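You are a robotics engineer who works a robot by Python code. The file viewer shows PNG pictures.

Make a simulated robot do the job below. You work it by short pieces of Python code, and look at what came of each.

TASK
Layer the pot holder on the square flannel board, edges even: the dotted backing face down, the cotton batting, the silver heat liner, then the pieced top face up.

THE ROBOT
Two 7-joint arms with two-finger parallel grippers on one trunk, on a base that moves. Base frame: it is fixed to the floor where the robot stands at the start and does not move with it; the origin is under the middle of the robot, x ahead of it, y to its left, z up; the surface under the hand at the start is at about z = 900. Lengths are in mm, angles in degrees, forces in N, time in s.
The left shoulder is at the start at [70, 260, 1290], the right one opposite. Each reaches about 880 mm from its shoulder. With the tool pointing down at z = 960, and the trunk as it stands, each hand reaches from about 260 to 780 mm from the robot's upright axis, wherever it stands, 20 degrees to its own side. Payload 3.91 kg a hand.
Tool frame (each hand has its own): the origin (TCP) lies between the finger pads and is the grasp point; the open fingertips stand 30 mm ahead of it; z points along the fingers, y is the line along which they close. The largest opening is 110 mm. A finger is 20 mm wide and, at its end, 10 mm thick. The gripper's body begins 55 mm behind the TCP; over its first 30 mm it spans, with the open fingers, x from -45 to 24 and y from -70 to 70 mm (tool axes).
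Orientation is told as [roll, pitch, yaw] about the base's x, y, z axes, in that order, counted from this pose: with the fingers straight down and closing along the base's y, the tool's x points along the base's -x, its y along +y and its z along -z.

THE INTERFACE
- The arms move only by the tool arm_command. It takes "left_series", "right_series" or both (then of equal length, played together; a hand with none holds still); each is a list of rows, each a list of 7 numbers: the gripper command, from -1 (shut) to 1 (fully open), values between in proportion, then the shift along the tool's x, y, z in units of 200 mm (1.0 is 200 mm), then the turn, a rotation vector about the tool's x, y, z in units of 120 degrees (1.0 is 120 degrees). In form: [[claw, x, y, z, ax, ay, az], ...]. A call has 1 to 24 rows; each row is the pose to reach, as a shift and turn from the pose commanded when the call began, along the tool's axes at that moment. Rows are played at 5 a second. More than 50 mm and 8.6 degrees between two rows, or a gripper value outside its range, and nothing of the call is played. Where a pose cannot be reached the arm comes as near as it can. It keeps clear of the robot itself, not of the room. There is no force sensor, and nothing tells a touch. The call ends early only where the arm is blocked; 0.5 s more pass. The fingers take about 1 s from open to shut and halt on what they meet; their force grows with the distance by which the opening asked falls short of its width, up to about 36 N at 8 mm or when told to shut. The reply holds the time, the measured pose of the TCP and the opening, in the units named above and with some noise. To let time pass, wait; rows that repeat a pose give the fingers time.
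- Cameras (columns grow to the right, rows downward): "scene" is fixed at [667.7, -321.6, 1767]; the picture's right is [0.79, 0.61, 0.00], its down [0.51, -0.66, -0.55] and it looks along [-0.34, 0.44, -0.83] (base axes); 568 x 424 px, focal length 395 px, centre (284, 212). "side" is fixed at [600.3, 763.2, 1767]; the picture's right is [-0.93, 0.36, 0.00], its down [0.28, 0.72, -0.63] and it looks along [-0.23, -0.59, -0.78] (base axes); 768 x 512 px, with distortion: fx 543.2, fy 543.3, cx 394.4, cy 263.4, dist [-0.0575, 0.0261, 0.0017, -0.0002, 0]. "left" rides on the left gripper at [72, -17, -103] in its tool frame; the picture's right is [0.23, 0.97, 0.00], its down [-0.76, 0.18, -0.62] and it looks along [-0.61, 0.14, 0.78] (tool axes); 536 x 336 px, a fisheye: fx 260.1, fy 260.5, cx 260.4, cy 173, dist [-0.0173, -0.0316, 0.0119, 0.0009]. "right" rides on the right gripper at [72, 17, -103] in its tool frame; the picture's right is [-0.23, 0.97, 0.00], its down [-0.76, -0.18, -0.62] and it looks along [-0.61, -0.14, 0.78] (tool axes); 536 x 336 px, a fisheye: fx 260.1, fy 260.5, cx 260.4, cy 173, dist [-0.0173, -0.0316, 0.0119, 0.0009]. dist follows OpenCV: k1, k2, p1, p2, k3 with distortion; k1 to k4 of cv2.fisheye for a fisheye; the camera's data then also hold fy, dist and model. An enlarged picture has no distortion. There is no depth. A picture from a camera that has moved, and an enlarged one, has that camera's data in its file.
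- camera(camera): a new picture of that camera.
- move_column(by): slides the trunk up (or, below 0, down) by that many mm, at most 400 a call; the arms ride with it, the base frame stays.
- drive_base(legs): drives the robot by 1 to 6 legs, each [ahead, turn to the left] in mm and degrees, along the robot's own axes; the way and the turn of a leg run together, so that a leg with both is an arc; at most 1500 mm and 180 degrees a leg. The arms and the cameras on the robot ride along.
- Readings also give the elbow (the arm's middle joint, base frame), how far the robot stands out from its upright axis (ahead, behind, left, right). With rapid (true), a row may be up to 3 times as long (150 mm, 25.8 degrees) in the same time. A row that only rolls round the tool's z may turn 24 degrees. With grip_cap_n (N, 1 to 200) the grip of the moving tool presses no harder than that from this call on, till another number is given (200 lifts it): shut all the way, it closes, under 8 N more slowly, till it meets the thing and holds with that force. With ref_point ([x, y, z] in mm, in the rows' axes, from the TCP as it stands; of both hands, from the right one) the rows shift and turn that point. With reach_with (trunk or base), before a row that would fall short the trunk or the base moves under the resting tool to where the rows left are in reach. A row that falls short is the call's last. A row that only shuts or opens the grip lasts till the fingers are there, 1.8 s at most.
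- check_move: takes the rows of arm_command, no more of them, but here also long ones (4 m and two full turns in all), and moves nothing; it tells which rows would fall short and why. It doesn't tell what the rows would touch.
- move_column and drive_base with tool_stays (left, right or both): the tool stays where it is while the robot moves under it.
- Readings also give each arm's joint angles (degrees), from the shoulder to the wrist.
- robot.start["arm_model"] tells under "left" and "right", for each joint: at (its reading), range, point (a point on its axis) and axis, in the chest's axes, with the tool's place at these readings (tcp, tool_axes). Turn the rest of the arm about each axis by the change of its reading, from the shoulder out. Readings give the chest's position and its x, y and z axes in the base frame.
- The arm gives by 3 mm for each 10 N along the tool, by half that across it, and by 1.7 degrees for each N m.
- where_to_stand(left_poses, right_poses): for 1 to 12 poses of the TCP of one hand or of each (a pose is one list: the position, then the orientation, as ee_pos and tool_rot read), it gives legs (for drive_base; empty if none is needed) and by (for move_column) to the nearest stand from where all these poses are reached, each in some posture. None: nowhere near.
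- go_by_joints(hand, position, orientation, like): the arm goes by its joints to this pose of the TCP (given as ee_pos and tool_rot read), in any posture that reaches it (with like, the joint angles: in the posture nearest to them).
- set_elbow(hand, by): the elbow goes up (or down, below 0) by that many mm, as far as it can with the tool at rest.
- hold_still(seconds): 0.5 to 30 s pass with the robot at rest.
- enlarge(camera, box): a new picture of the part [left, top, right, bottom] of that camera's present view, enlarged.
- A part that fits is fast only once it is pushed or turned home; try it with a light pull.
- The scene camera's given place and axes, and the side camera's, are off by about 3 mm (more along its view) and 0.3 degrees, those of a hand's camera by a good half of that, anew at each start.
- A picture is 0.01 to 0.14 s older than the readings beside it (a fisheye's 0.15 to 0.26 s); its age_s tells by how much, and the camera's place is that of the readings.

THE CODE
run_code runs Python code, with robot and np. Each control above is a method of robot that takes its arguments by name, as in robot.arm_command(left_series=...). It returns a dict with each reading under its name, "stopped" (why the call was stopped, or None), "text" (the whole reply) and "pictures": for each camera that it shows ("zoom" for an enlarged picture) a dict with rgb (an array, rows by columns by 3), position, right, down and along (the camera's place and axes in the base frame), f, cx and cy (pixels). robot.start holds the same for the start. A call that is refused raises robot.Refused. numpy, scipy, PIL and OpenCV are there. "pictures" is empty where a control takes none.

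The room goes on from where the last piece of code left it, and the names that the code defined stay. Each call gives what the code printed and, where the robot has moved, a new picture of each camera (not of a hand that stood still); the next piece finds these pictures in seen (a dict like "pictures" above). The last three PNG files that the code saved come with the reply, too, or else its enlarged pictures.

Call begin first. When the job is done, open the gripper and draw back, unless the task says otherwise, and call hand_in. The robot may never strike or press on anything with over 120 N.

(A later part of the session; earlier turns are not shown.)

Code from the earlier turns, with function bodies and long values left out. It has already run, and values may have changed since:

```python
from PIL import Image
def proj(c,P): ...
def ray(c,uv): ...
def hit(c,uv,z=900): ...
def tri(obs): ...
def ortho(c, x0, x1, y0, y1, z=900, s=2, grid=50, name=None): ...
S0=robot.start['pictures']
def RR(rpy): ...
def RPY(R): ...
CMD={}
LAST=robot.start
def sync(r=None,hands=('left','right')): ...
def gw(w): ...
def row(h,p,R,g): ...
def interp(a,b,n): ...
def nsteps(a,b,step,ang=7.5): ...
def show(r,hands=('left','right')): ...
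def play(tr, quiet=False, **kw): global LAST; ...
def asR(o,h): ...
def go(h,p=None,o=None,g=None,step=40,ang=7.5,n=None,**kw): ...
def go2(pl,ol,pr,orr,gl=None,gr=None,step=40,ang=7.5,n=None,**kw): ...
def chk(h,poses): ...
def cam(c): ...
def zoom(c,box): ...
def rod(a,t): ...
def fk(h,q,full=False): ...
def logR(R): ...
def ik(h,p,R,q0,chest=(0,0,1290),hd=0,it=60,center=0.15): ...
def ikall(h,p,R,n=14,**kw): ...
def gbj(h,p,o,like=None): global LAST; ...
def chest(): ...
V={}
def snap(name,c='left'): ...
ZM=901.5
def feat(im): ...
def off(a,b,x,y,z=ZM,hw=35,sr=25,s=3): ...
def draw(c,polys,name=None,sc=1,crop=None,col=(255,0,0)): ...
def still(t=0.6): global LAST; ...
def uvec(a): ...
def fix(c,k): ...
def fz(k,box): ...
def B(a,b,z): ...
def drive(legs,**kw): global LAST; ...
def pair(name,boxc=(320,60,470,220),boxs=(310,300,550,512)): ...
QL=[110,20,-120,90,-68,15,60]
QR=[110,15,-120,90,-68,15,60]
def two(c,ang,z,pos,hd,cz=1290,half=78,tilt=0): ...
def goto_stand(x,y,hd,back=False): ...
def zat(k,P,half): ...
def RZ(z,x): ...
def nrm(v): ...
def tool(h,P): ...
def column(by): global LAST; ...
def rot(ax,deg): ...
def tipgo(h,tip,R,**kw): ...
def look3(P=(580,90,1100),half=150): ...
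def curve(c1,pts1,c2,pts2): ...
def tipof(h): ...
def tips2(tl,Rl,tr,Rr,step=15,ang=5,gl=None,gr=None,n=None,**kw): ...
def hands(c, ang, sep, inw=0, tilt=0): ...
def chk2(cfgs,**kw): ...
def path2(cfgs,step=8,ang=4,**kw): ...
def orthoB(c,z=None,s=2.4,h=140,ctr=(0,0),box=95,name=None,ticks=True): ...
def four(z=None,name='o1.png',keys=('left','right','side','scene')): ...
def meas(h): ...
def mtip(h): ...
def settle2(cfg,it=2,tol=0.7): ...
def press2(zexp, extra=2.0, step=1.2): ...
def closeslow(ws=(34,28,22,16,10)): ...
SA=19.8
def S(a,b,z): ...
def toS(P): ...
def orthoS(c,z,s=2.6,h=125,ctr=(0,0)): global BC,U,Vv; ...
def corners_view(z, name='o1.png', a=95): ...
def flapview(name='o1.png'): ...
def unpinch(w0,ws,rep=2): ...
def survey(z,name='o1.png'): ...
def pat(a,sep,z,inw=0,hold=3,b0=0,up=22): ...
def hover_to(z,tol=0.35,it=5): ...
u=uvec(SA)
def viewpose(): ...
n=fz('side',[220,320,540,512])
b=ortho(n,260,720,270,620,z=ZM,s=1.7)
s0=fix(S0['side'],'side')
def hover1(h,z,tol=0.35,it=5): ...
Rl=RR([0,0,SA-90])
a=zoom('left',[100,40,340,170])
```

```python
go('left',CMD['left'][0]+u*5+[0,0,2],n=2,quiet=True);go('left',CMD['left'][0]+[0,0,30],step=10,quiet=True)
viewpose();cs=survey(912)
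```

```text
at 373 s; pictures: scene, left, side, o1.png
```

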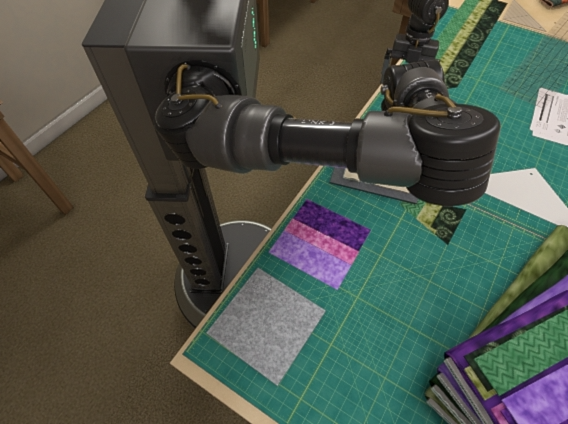

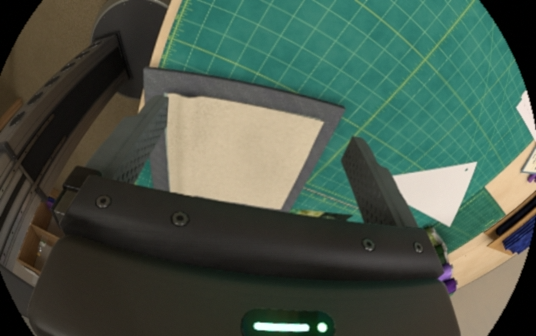

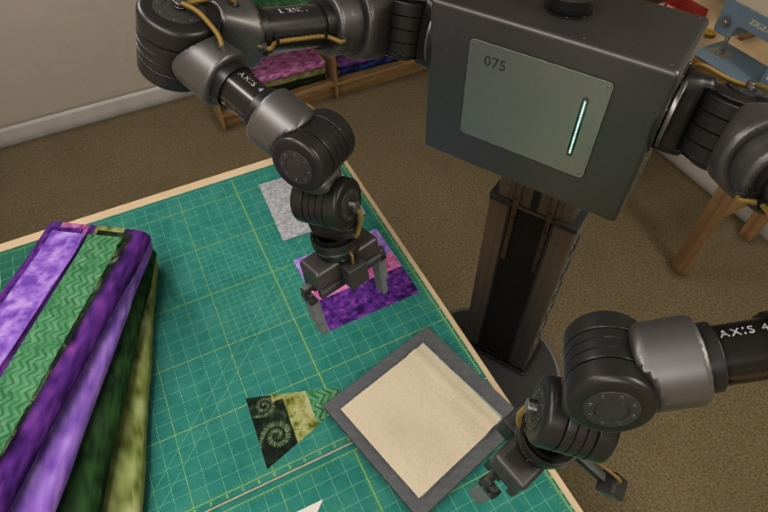

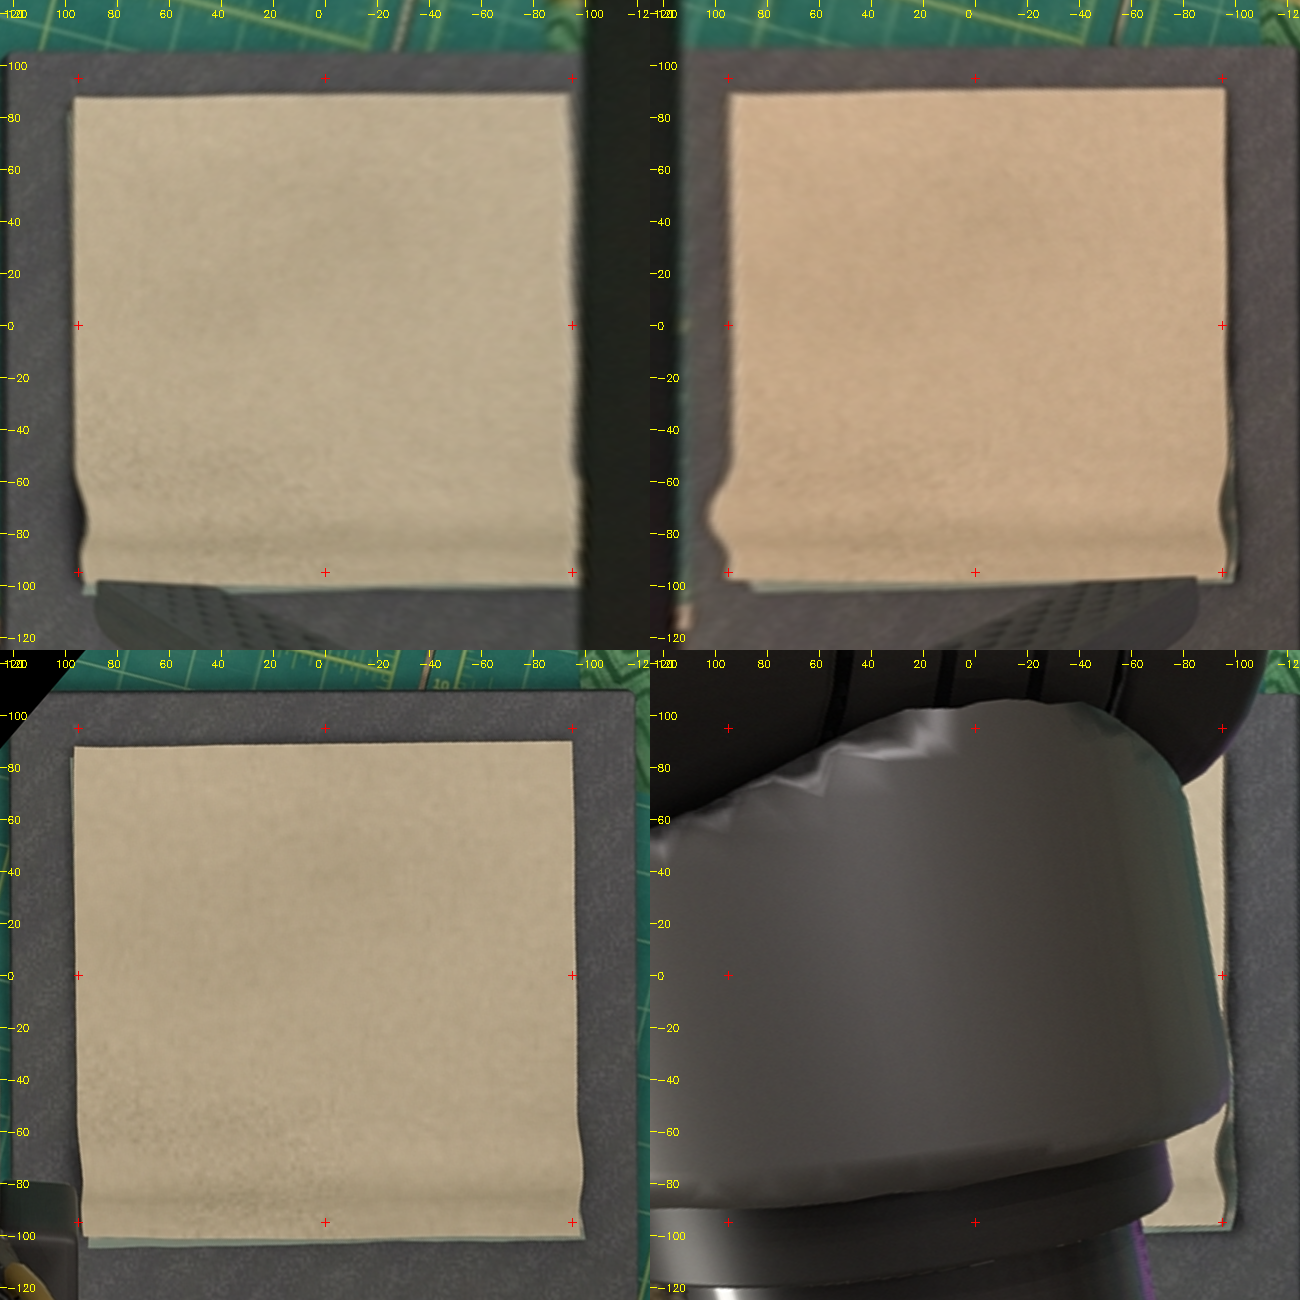

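```python
SC=S(-6,-0.8,0);SA=20.6
def chk3(cfgs,pos,hd,cz):
    qs={'left':np.array(QL,float),'right':np.array(QR,float)};s=''
    for cfg in cfgs:
        tl,Rl,tr,Rr=cfg;o=[]
        for h,t,R in (('left',tl,Rl),('right',tr,Rr)):
            q,e,m=ik(h,t-30*R[:,2],R,qs[h],chest=(pos[0],pos[1],cz),hd=hd,it=40);qs[h]=q
            o.append('%d'%(m if e<1 else -e))
        s+=' '+'/'.join(o)+'(e%d)'%(fk('left',qs['left'],True)[2][3][2]+cz)
    print(pos,hd,cz,s)
for pos in [(-200,-150),(-270,-160)]:
  for cz in (1300,1200):
    for inw in (0,15):
      chk3([hands([400,-130,905],5,150),hands([345,-130,905],5,150),hands([290,-135,920],5,150,inw,40),hands([290,-135,920],5,150,inw,70),hands([331,-130,905],5,150,inw,70),hands([350,-130,1000],5,150,inw,45),hands([350,-130,1120],5,150,inw,15)],pos,3,cz)
for pos in [(60,120),(10,70),(-20,140)]:
  for cz in (1300,):
    for inw in (0,15):
      chk3([hands(S(a,0,z),SA,150,inw,t) for a,z,t in [(105,1090,0),(105,1090,15),(20,1040,15),(-30,980,25),(-72,925,35),(-110,960,35)]],pos,36,cz)
```

```text
(-200, -150) 3 1300  15/15(e1278) 16/16(e1287) 4/6(e1307) -153/-165(e1214) -128/-148(e1203) 7/9(e1376) 16/17(e1477)
(-200, -150) 3 1300  15/15(e1278) 16/16(e1287) 15/20(e1222) 9/10(e1147) 12/1(e1190) 18/21(e1298) 21/21(e1431)
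(-200, -150) 3 1200  15/15(e1265) 16/16(e1278) 9/10(e1323) -136/-114(e1241) -97/-96(e1224) 11/13(e1376) 16/16(e1443)
(-200, -150) 3 1200  15/15(e1265) 16/16(e1278) 10/9(e1285) -62/8(e1291) -118/17(e1206) 15/15(e1325) 20/20(e1403)
(-270, -160) 3 1300  5/3(e1258) 14/14(e1274) 9/12(e1274) 13/17(e1124) 23/16(e1170) 17/13(e999) -82/15(e1103)
(-270, -160) 3 1300  5/3(e1258) 14/14(e1274) 31/32(e1179) 4/29(e1240) -105/42(e1285) 32/16(e1272) 20/19(e1414)
(-270, -160) 3 1200  11/12(e1234) 14/14(e1260) 11/13(e1293) -71/-72(e1244) -46/-47(e1230) 13/15(e1336) 14/14(e1418)
(-270, -160) 3 1200  11/12(e1234) 14/14(e1260) 20/23(e1222) 20/13(e1138) 2/-150(e1245) 24/29(e1277) 19/19(e1387)
(60, 120) 36 1300  14/15(e1432) 18/15(e1428) 18/15(e1407) 14/8(e1354) 7/-42(e1303) -41/-57(e1354)
(60, 120) 36 1300  19/20(e1408) 22/20(e1388) 23/19(e1352) 15/14(e1277) 9/-25(e1169) -10/-67(e1229)
(10, 70) 36 1300  10/13(e1397) 16/13(e1405) 18/14(e1388) 18/11(e1327) 18/0(e1245) 8/-20(e1318)
(10, 70) 36 1300  18/19(e1389) 21/19(e1378) 23/19(e1345) 27/16(e1270) 21/6(e1176) 10/0(e1204)
(-20, 140) 36 1300  5/13(e1396) 16/14(e1407) 18/15(e1394) 18/12(e1342) 14/3(e1280) 10/-4(e1349)
(-20, 140) 36 1300  16/19(e1389) 22/19(e1381) 23/19(e1350) 25/16(e1278) 21/5(e1176) 10/-23(e1230)
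at 373 s; pictures: none, as the robot has not moved
```

```python
def seq(c0,c1,n):
    L=interp(c0[:2],c1[:2],n);R_=interp(c0[2:],c1[2:],n);return [(a[0],a[1],b[0],b[1]) for a,b in zip(L,R_)]
for pos in [(-270,-160),(-330,-165),(-380,-170)]:
  for cz in (1380,1300):
    for inw in (20,):
      chk3([hands([345,-130,960],5,150,inw,15)]+[hands([290,-135,930],5,150,inw,t) for t in (25,35,45,55,65)]+[hands([331,-130,905],5,150,inw,65),hands([350,-130,950],5,150,inw,55),hands([350,-130,1000],5,150,inw,45),hands([350,-130,1120],5,150,inw,20)],pos,3,cz)
for pos,hd in [((-30,60),38),((-60,100),33),((-80,160),28)]:
  for cz in (1380,1300):
      chk3([hands(S(a,0,z),SA,150,20,t) for a,z,t in [(105,1090,10),(105,1090,20),(20,1040,20),(-30,980,25),(-72,925,35),(-110,960,35)]],pos,hd,cz)
```

```text
(-270, -160) 3 1380  32/32(e1285) 36/37(e1215) 41/42(e1172) 38/39(e1134) 40/40(e1098) 43/43(e1065) 46/48(e1061) 46/47(e1083) 41/43(e1100) 20/20(e1387)
(-270, -160) 3 1300  27/28(e1270) 28/29(e1214) 31/33(e1174) 29/30(e1120) 28/28(e1071) 30/30(e1015) 40/40(e1010) 36/37(e1034) 21/26(e1124) 21/21(e1386)
(-330, -165) 3 1380  33/33(e1290) 38/38(e1224) 49/49(e1185) 49/51(e1149) 49/50(e1117) 47/49(e1086) 43/44(e1080) 45/46(e1106) 43/45(e1131) 17/18(e1368)
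(-330, -165) 3 1300  28/28(e1269) 30/31(e1212) 35/37(e1173) 40/41(e1128) 38/39(e1087) 39/40(e1046) 49/49(e1033) 48/49(e1060) 28/31(e1108) 19/19(e1368)
(-380, -170) 3 1380  28/25(e1293) 39/39(e1231) 45/45(e1194) 47/47(e1161) 47/48(e1130) 45/46(e1101) 40/40(e1096) 41/41(e1126) 41/41(e1157) 11/11(e1342)
(-380, -170) 3 1300  28/28(e1268) 32/32(e1212) 38/39(e1175) 50/50(e1135) 48/49(e1097) 48/49(e1062) 46/46(e1049) 45/45(e1079) 34/35(e1122) 13/13(e1346)
(-30, 60) 38 1380  21/24(e1392) 26/23(e1374) 27/22(e1330) 33/21(e1264) 42/26(e1188) 30/26(e1194)
(-30, 60) 38 1300  21/21(e1367) 24/21(e1354) 26/21(e1317) 30/19(e1253) 32/11(e1169) 22/8(e1186)
(-60, 100) 33 1380  24/24(e1393) 26/24(e1372) 27/24(e1328) 33/24(e1261) 39/35(e1182) 27/10(e1186)
(-60, 100) 33 1300  22/22(e1369) 24/22(e1353) 25/22(e1317) 29/21(e1254) 29/15(e1166) 18/11(e1187)
(-80, 160) 28 1380  24/24(e1395) 27/25(e1372) 27/25(e1328) 32/27(e1258) 34/32(e1170) 23/16(e1172)
(-80, 160) 28 1300  22/22(e1373) 24/23(e1356) 25/23(e1321) 28/23(e1257) 25/20(e1163) 14/12(e1200)
at 373 s; pictures: none, as the robot has not moved
```

```python
tips2(*hands(S(-66,0,960),SA,162),step=25,gl=-1,gr=-1,quiet=True)
for b0,sep in [(0,164),(35,160),(-35,160),(80,160)]:
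    pat(-66,sep,910.5,hold=8,b0=b0)
viewpose();cs=survey(912)
```

```text
[-66.7  83.2 911.9] [-65.9 -81.9 911.8]
[-65.6 114.3 909.9] [-65.7 -45.1 913.6]
[-66.5  45.8 911.4] [ -66.2 -114.6  911.3]
[-66.  160.4 911.3] [-6.550e+01  9.000e-01  9.126e+02]
at 401 s; pictures: scene, left, side, o1.png
```

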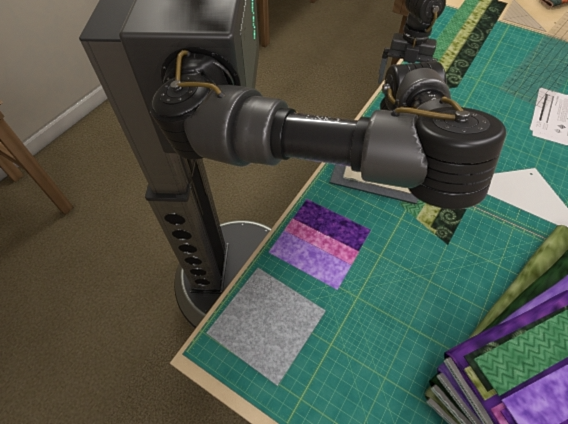

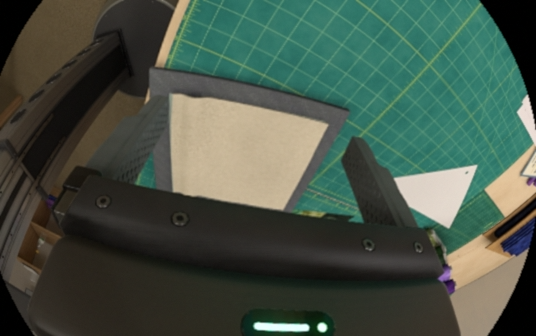

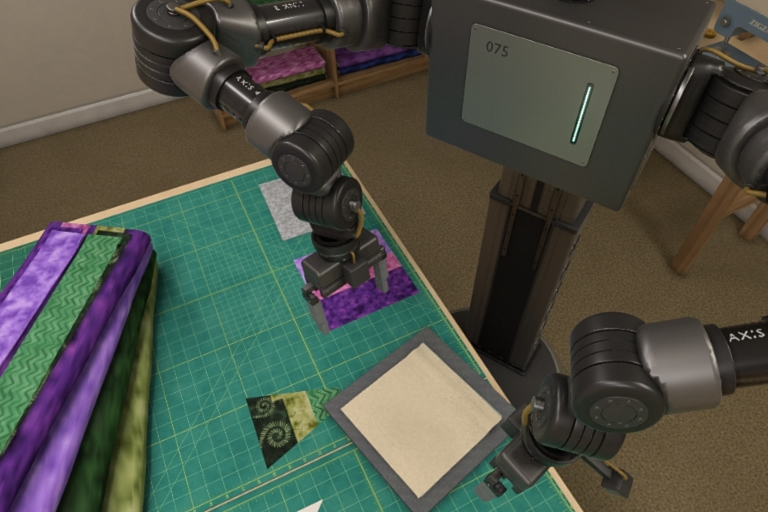

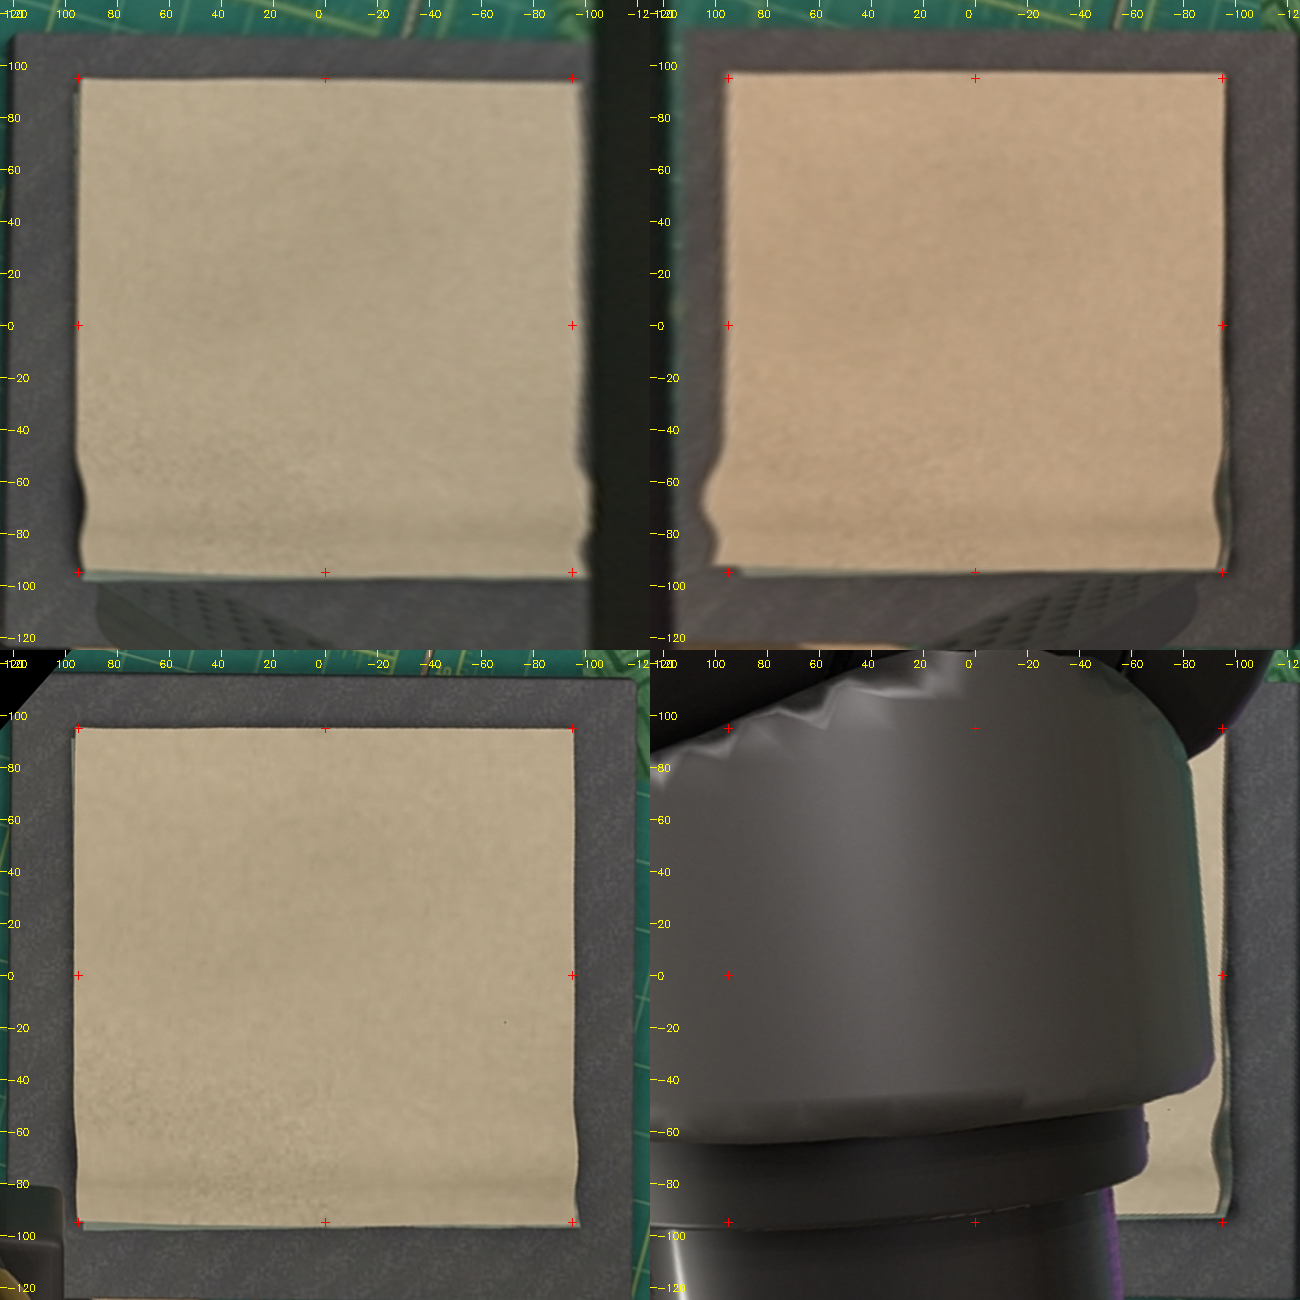

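```python
V['bat_side']=cs['side']
p=np.array(LAST['chest position']);p[2]=1070
tips2(*hands(p+uvec(36)*500,36,240,10,0),step=25,gl=-1,gr=-1,quiet=True)
goto_stand(-245,-158,4,back=True)
column(50)
tips2(*hands([385,-130,1010],4,270,10,0),step=25);still(0.8)
cs={k:zoom(k,[110,0,420,200]) for k in ('left','right')}
cs['side']=fz('side',[245,140,385,255]);cs['scene']=fz('scene',[180,255,335,395])
ims=[ortho(cs[k],300,580,-270,20,z=903,s=2.3,grid=20) for k in cs];Image.fromarray(np.vstack([np.hstack(ims[:2]),np.hstack(ims[2:])])).save('o1.png')
```

```text
[[0.0, 6.4], [-413.8, 0.0], [0.0, -38.2]]
[-249.4, -157.0, 3.5] [-249.0, -160.1, 1344.6] [557.0, 284.0, 459.0, 451.0]
left [240.7, -2.1, 1101.3] [0.1, -9.7, -86.4] w 0.0 cmd [ 240.7   -2.1 1101.3] J [105.1, 24.2, -109.8, 108.4, -63.0, 9.7, 85.0]
right [257.3, -252.0, 1100.5] [0.0, -9.9, 93.6] w 0.0 cmd [ 257.3 -252.  1100.5] J [105.2, 22.9, -110.2, 107.3, -62.4, 10.2, 84.7]
[-249.4, -160.0, 1393.2]
left [240.6, -2.0, 1150.7] [0.1, -9.7, -86.4] w 0.0 cmd [ 240.6   -2.  1150.7] J [105.1, 24.2, -109.8, 108.3, -63.0, 9.8, 85.0]
right [257.2, -250.6, 1150.7] [0.0, -9.9, 93.6] w 0.0 cmd [ 257.2 -250.6 1150.7] J [105.2, 22.9, -110.1, 107.3, -62.5, 10.2, 84.8]
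left [375.9, 8.2, 1037.9] [0.0, -10.2, -85.8] w 0.0 cmd [ 375.2    9.9 1039.5] J [91.4, 11.0, -118.3, 63.0, -56.3, 19.1, 57.9]
right [394.3, -271.7, 1038.0] [0.2, -10.0, 94.0] w 0.0 cmd [ 394.8 -269.9 1039.5] J [91.8, 12.1, -119.9, 62.4, -55.9, 20.9, 54.9]
at 414 s; pictures: scene, right, left, side, o1.png
```

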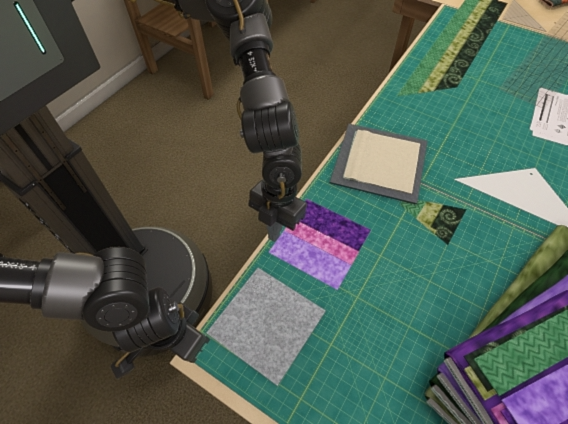

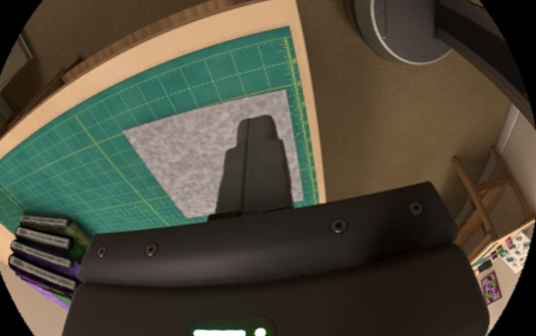

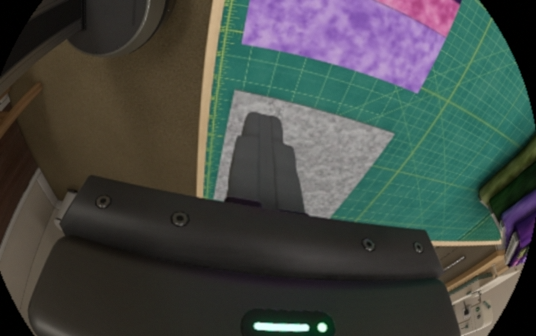

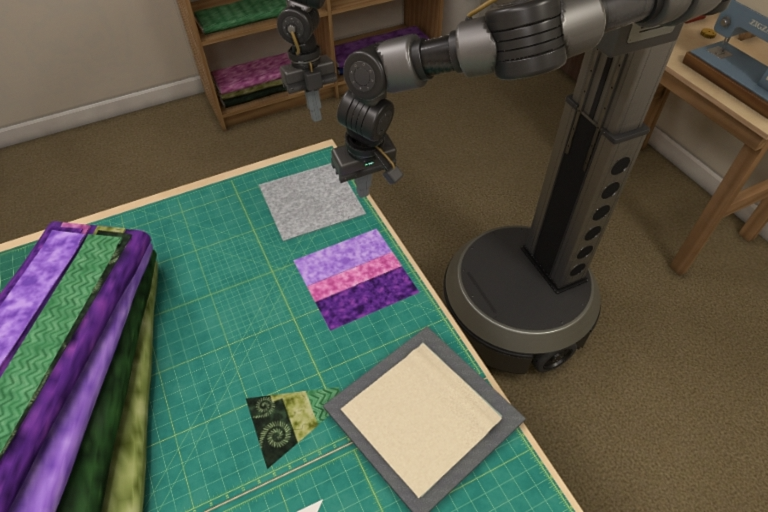

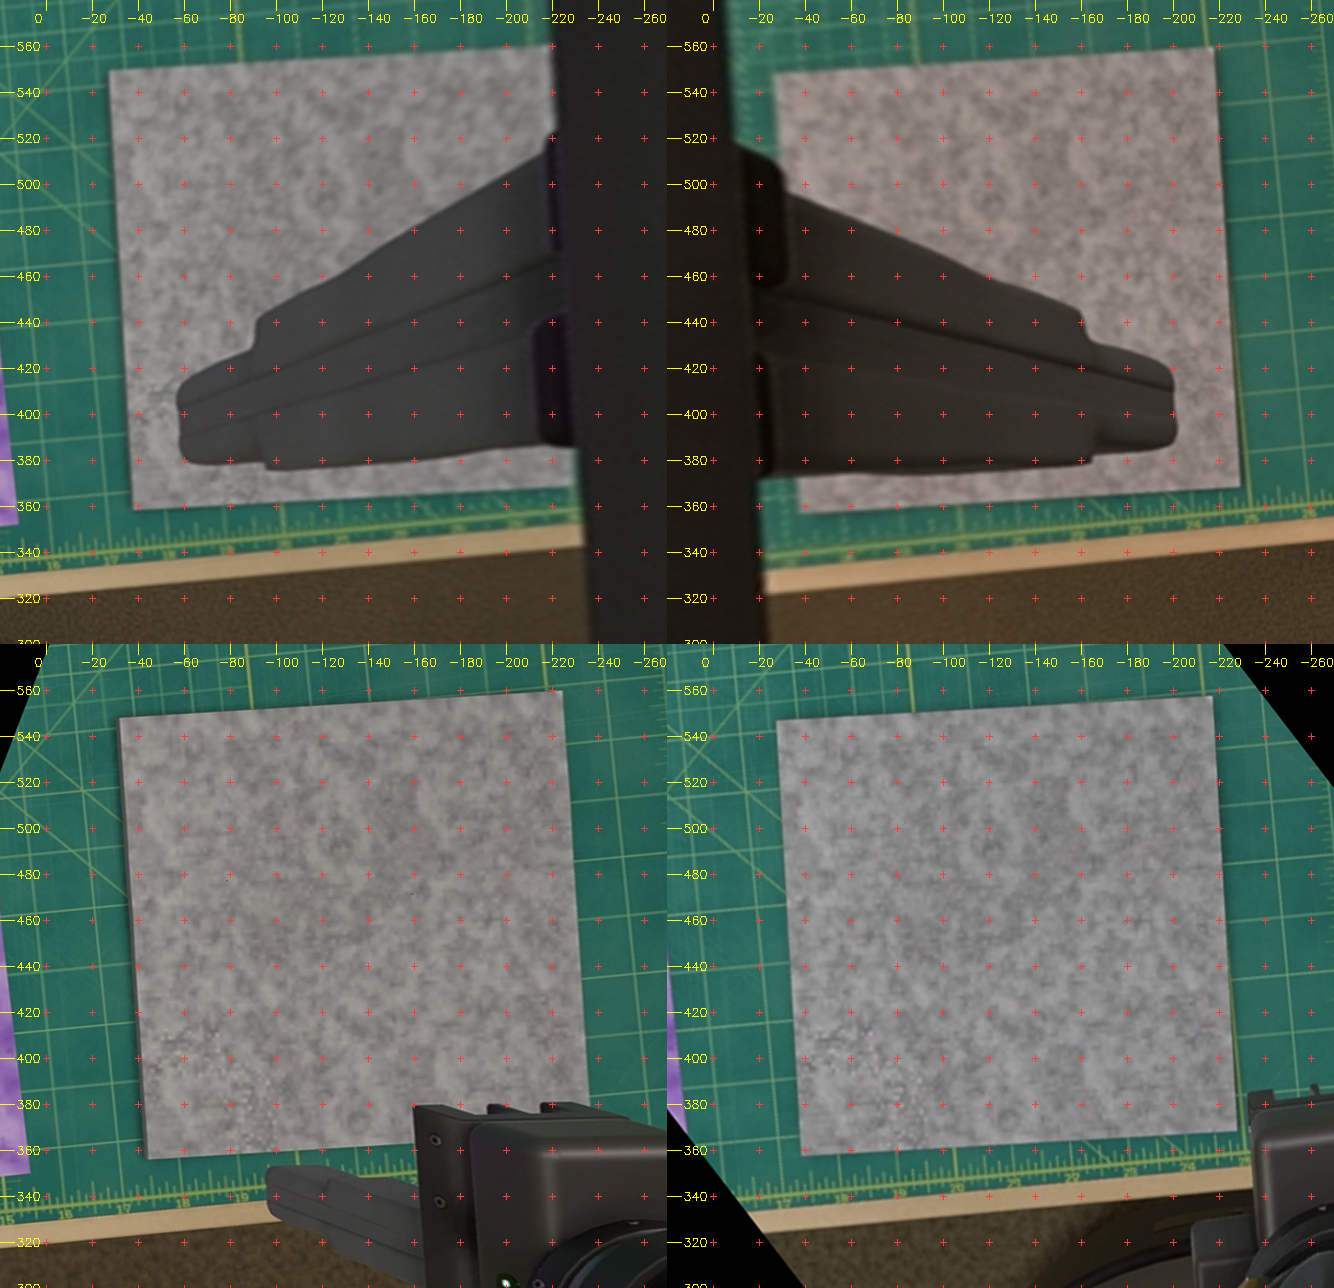

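```python
cfg=hands([405.5,-131.5,912],3.1,152);tips2(*hands([405.5,-131.5,950],3.1,152),step=20,quiet=True);tips2(*cfg,step=10,quiet=True);settle2(cfg,it=1)
go2(CMD['left'][0]-[0,0,4],None,CMD['right'][0]-[0,0,4],None,n=2,quiet=True)
press2(904,extra=1.5)
l0,r0=mtip('left'),mtip('right');print(l0,r0)
ue=uvec(5.2)
go2(CMD['left'][0]-ue*28,None,CMD['right'][0]-ue*25,None,step=4);still(0.5)
print(mtip('left')-l0,mtip('right')-r0)
```

```text
err [-0.1 -1.  19.1] [-0.8 -1.7  6.5]
 left z 929.3 cmd 891.6 st 0.0 right z 913.5 cmd 899.4 st 0.0
 left z 927.6 cmd 890.4 st 0.0 right z 910.8 cmd 898.2 st 0.0
 left z 925.8 cmd 889.2 st 0.0 right z 911.2 cmd 897.0 st 0.0
 left z 925.9 cmd 888.0 st 0.0 right z 908.8 cmd 895.8 st 0.0
 left z 924.4 cmd 886.8 st 0.0 right z 907.0 cmd 894.6 st 0.0
 left z 923.1 cmd 885.6 st 0.0 right z 908.4 cmd 893.4 st 0.0
 left z 923.0 cmd 884.4 st 0.0 right z 906.0 cmd 892.2 st 0.0
 left z 922.3 cmd 883.2 st 0.0 right z 906.4 cmd 891.0 st 0.0
 left z 920.7 cmd 882.0 st 0.0 right z 906.1 cmd 889.8 st 0.0
 left z 919.7 cmd 880.8 st 0.0 right z 904.2 cmd 888.6 st 0.0
 left z 918.9 cmd 879.6 st 0.0 right z 903.7 cmd 887.4 st 0.7
 left z 918.7 cmd 878.4 st 0.0 right z 903.7 cmd 886.2 st 1.9
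[396.62109779 -57.26590228 918.70223891] [ 406.04406723 -207.14039629  903.70045692]
left [367.5, -60.1, 947.9] [0.0, -0.7, -86.7] w 0.0 cmd [373.6 -57.2 908.4] J [80.5, -8.6, -128.0, 39.5, -57.1, 20.9, 57.5]
right [384.1, -208.7, 934.1] [-0.5, -0.4, 92.9] w 0.0 cmd [ 385.3 -207.6  916.2] J [79.0, -7.9, -130.8, 36.4, -55.0, 22.7, 56.2]
[-28.9  -2.9  -0.7] [-21.7932021   -1.43719705   0.40141643]
at 433 s; pictures: scene, right, left, side
```

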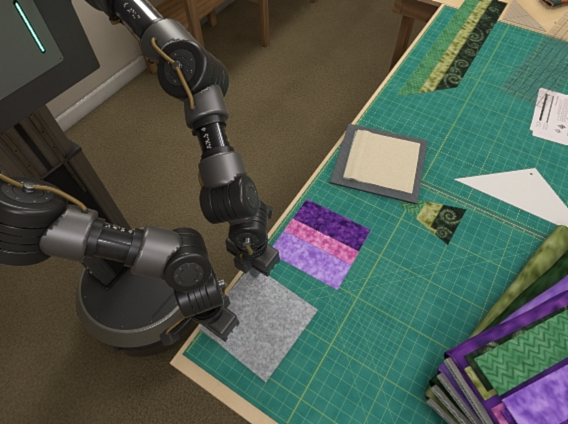

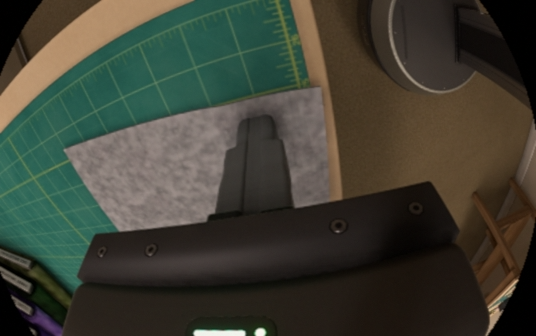

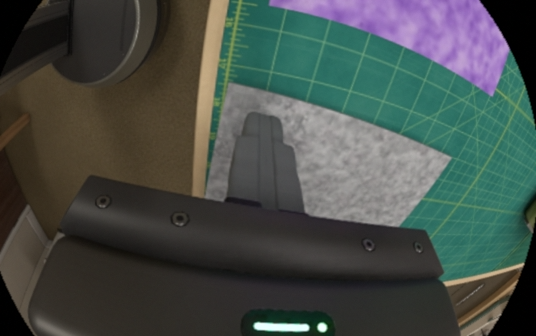

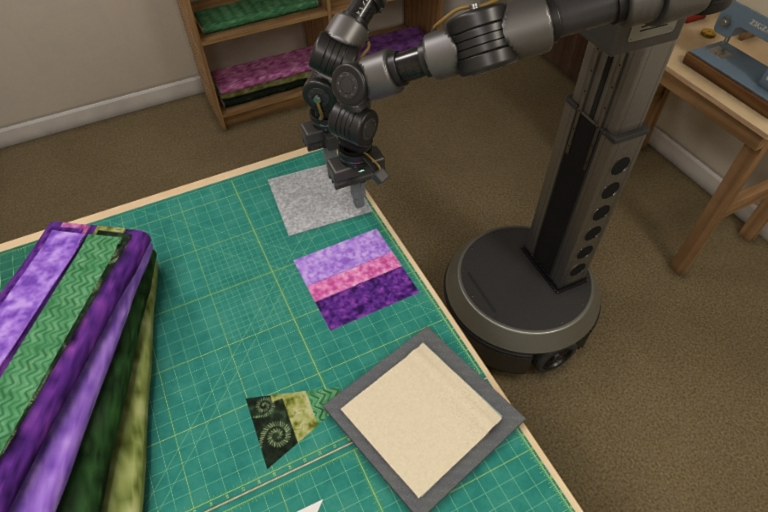

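```python
print(LAST['text'])
r=robot.arm_command(left_series=[[-1,0,0,-0.05*i,0,0,0] for i in (1,2,3,4)],right_series=[[-1,0,0,-0.05*i,0,0,0] for i in (1,2,3,4)]);print(r['text'])
still(0.6);sync()
chk('left',[([403,-56,934],None)])
```

```text
time_s: 432.6
left_ee_pos: [367.7, -59.8, 948.0]
left_tool_rot: [0.0, -0.7, -86.7]
left_grip_width: 0.0
left_joint angles: [80.5, -8.6, -128.0, 39.5, -57.1, 21.0, 57.5]
left_elbow: [171.3, 46.3, 1315.0]
right_ee_pos: [384.0, -208.8, 934.1]
right_tool_rot: [-0.5, -0.4, 92.9]
right_grip_width: 0.0
right_joint angles: [79.0, -7.9, -130.8, 36.4, -55.0, 22.7, 56.1]
right_elbow: [190.1, -319.7, 1305.5]
trunk travel left (down, up): [-904.0, 36.0]
robot x, y, heading: [-249.4, -157.0, 3.5]
stands out: [687.0, 284.0, 325.0, 324.0]
chest position: [-250.0, -159.1, 1395.2]
chest axes: [[0.9983, 0.0578, 0.0002], [-0.0578, 0.9983, -0.0002], [-0.0002, 0.0002, 1.0]]
time_s: 433.9
left_ee_pos: [368.4, -57.2, 987.8]
left_tool_rot: [0.0, -0.7, -86.7]
left_grip_width: 0.0
left_joint angles: [85.4, -5.7, -123.9, 47.1, -60.5, 18.9, 59.1]
left_elbow: [176.3, 64.5, 1344.6]
right_ee_pos: [382.4, -210.2, 970.9]
right_tool_rot: [-0.2, -0.3, 92.9]
right_grip_width: 0.0
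right_joint angles: [84.0, -4.4, -126.0, 45.8, -58.6, 19.2, 58.0]
right_elbow: [203.4, -339.9, 1338.6]
left joints allow a turn about the tool's z of: [250.0, -140.0]
right joints allow a turn about the tool's z of: [150.0, -240.0]
trunk travel left (down, up): [-904.0, 36.0]
robot x, y, heading: [-249.5, -157.0, 3.5]
stands out: [685.0, 284.0, 323.0, 323.0]
chest position: [-249.6, -159.3, 1395.2]
chest axes: [[0.9983, 0.0577, -0.0001], [-0.0577, 0.9983, -0.0001], [0.0001, 0.0001, 1.0]]
every row is in reach
at 435 s; pictures: scene, right, left, side
```

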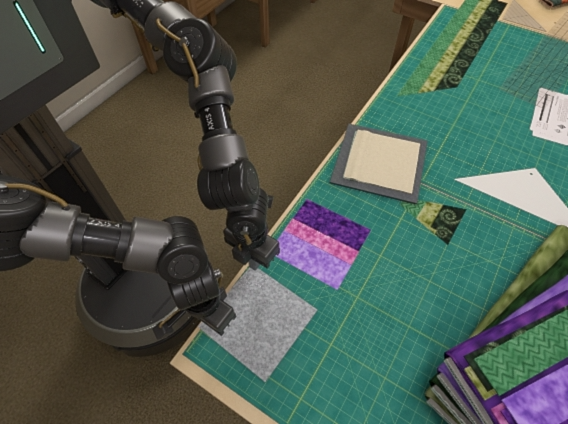

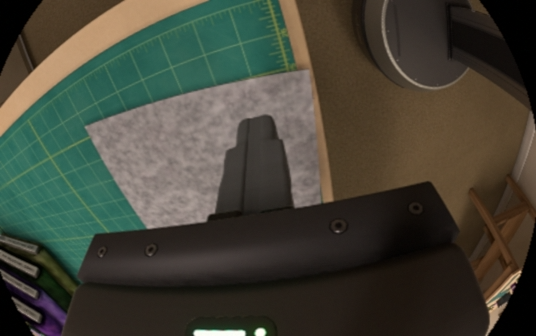

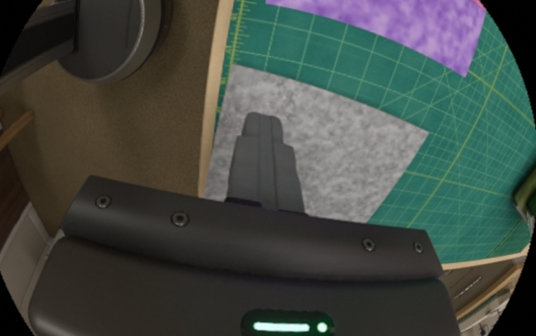

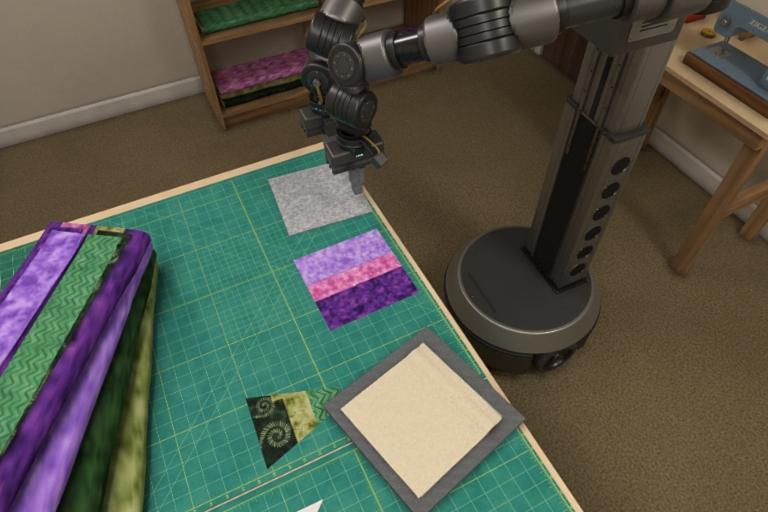

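```python
_play=play
def play(tr,quiet=False,**kw):
    n=len(next(iter(tr.values())))
    for i in range(0,n,24):
        r=_play({h:t[i:i+24] for h,t in tr.items()},quiet=True,**kw)
        bad=[h for h in tr if np.linalg.norm(np.array(r[h+'_ee_pos'])-CMD[h][0])>6.5]
        if bad or 'short' in r['text']:
            print(r['text']);show(r,tr.keys());sync(r,tr.keys());raise RuntimeError('off aim')
    if not quiet: show(r,tr.keys())
    return r
tips2(*hands([370,-133,1060],4,250,10),step=25,quiet=True)
column(-70);still(0.5)
def edgeview(x0,x1,y0,y1,z=903,keys=('left','right'),s=2.6):
    cs={k:zoom(k,[110,0,420,200]) for k in keys}
    Image.fromarray(np.hstack([ortho(cs[k],x0,x1,y0,y1,z=z,s=s,grid=20) for k in cs])).save('o1.png');return cs
cs=edgeview(290,560,-260,0)
```

```text
[-250.1, -160.2, 1323.9]
left [360.0, -3.7, 1020.0] [-0.2, -10.0, -86.0] w 0.0 cmd [ 360.    -3.7 1020. ] J [95.5, 13.2, -113.0, 70.8, -62.2, 17.2, 61.4]
right [377.9, -264.0, 1019.9] [0.0, -10.1, 93.9] w 0.0 cmd [ 377.9 -264.  1019.9] J [96.1, 15.0, -114.5, 70.7, -61.2, 18.5, 58.4]
at 439 s; pictures: scene, right, left, side, o1.png
```

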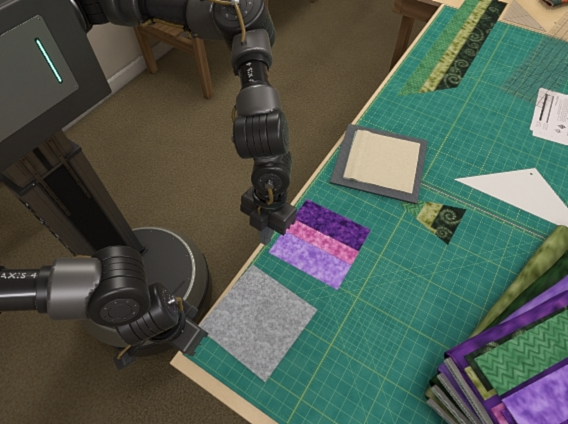

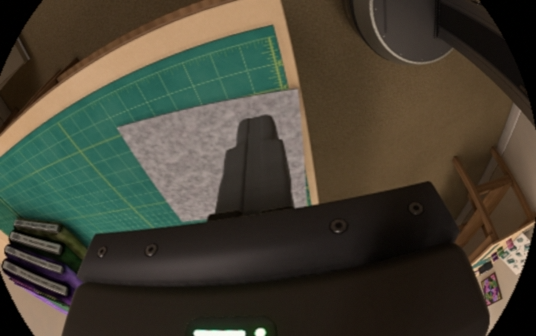

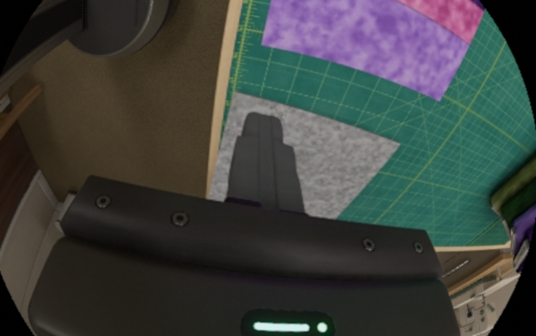

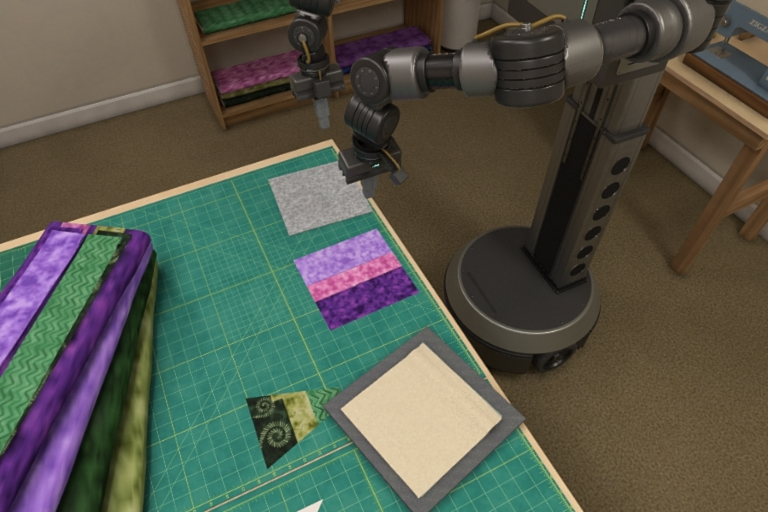

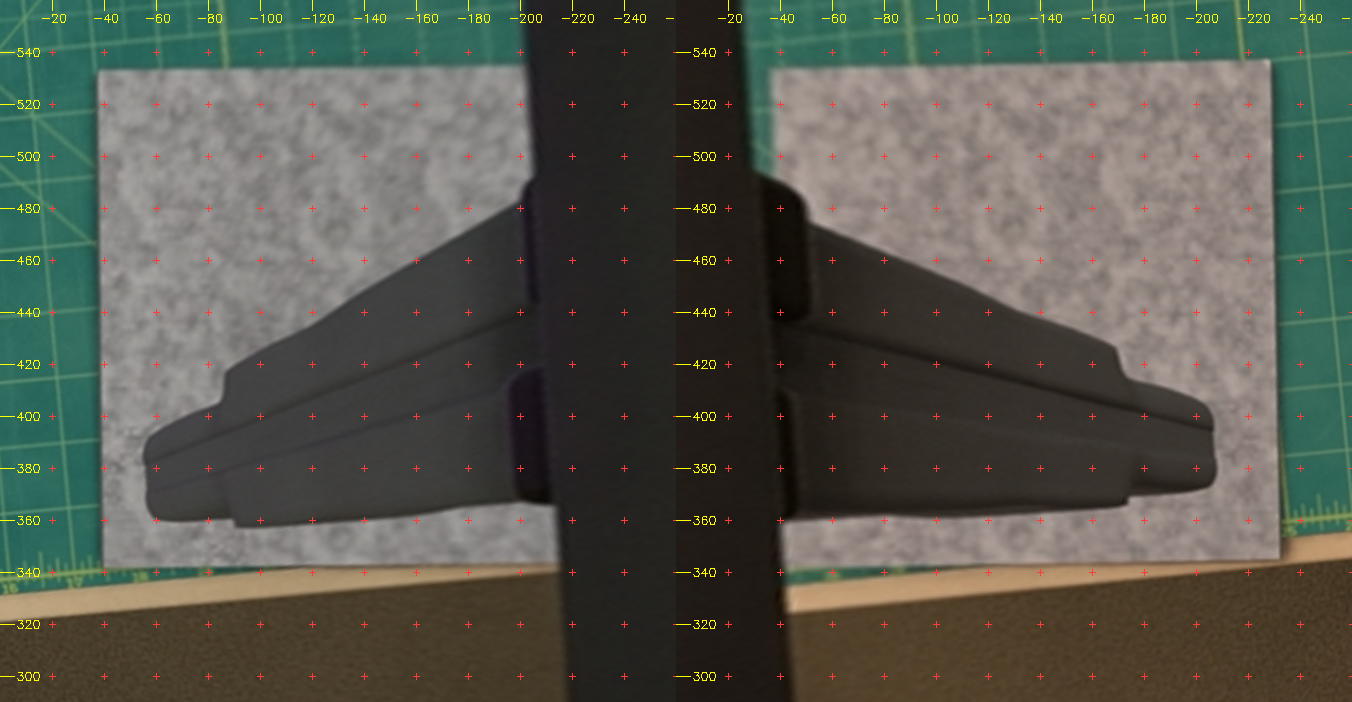

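```python
def slide(c,ang,dc,dang,zexp,sep=152):
    c=np.array(c,float)
    chk2([hands(np.r_[c,zexp],ang,sep)])
    tips2(*hands(np.r_[c,950],ang,sep),step=20,gl=-1,gr=-1,quiet=True)
    cfg=hands(np.r_[c,zexp+8],ang,sep);tips2(*cfg,step=10,quiet=True);settle2(cfg,it=1)
    go2(CMD['left'][0]-[0,0,4],None,CMD['right'][0]-[0,0,4],None,n=2,quiet=True)
    press2(zexp,extra=1.5)
    l0,r0=mtip('left'),mtip('right')
    c2=hands(np.r_[c+np.array(dc),zexp+8],ang+dang,sep)
    go2(CMD['left'][0]+c2[0]-cfg[0],c2[1],CMD['right'][0]+c2[2]-cfg[2],c2[3],step=4);still(0.5)
    print('moved',mtip('left')-l0,mtip('right')-r0,'wanted',c2[0]-cfg[0],c2[2]-cfg[2])
    go2(CMD['left'][0]+[0,0,30],None,CMD['right'][0]+[0,0,30],None,step=8,quiet=True)
slide([385.5,-135.2],0.9,[-34.5,-1],4.3,903.8)
tips2(*hands([330,-139,980],5.2,250,10),step=25,quiet=True);still(0.6)
cs=edgeview(280,530,-260,0)
```

```text
[ 386. -135.  904.] [13, 14]
err [-0.6  0.1  0. ] [ 0.2  0.  -0.7]
 left z 908.3 cmd 906.4 st 0.0 right z 908.1 cmd 907.6 st 0.0
 left z 906.3 cmd 905.2 st 0.0 right z 905.9 cmd 906.4 st 0.0
 left z 905.2 cmd 904.0 st 0.0 right z 904.7 cmd 905.2 st 0.0
 left z 904.9 cmd 902.8 st 0.9 right z 904.2 cmd 904.0 st 0.7
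 left z 904.7 cmd 901.6 st 1.9 right z 904.7 cmd 902.8 st 2.4
left [344.0, -61.5, 934.5] [0.4, 0.1, -84.8] w 0.0 cmd [342.5 -61.  931.6] J [86.9, -1.4, -117.1, 58.6, -64.8, 10.6, 65.2]
right [357.7, -211.5, 933.4] [0.0, -0.2, 95.7] w 0.0 cmd [ 357.4 -212.   932.8] J [87.9, 0.9, -119.4, 60.0, -63.0, 12.5, 60.3]
moved [-39.05650358  -2.87512232  -0.10004569] [-28.51106359  -0.14773316  -1.29986292] wanted [-40.19431998  -1.30340977   0.        ] [-28.80568002  -0.69659023   0.        ]
at 454 s; pictures: scene, right, left, side, o1.png
```

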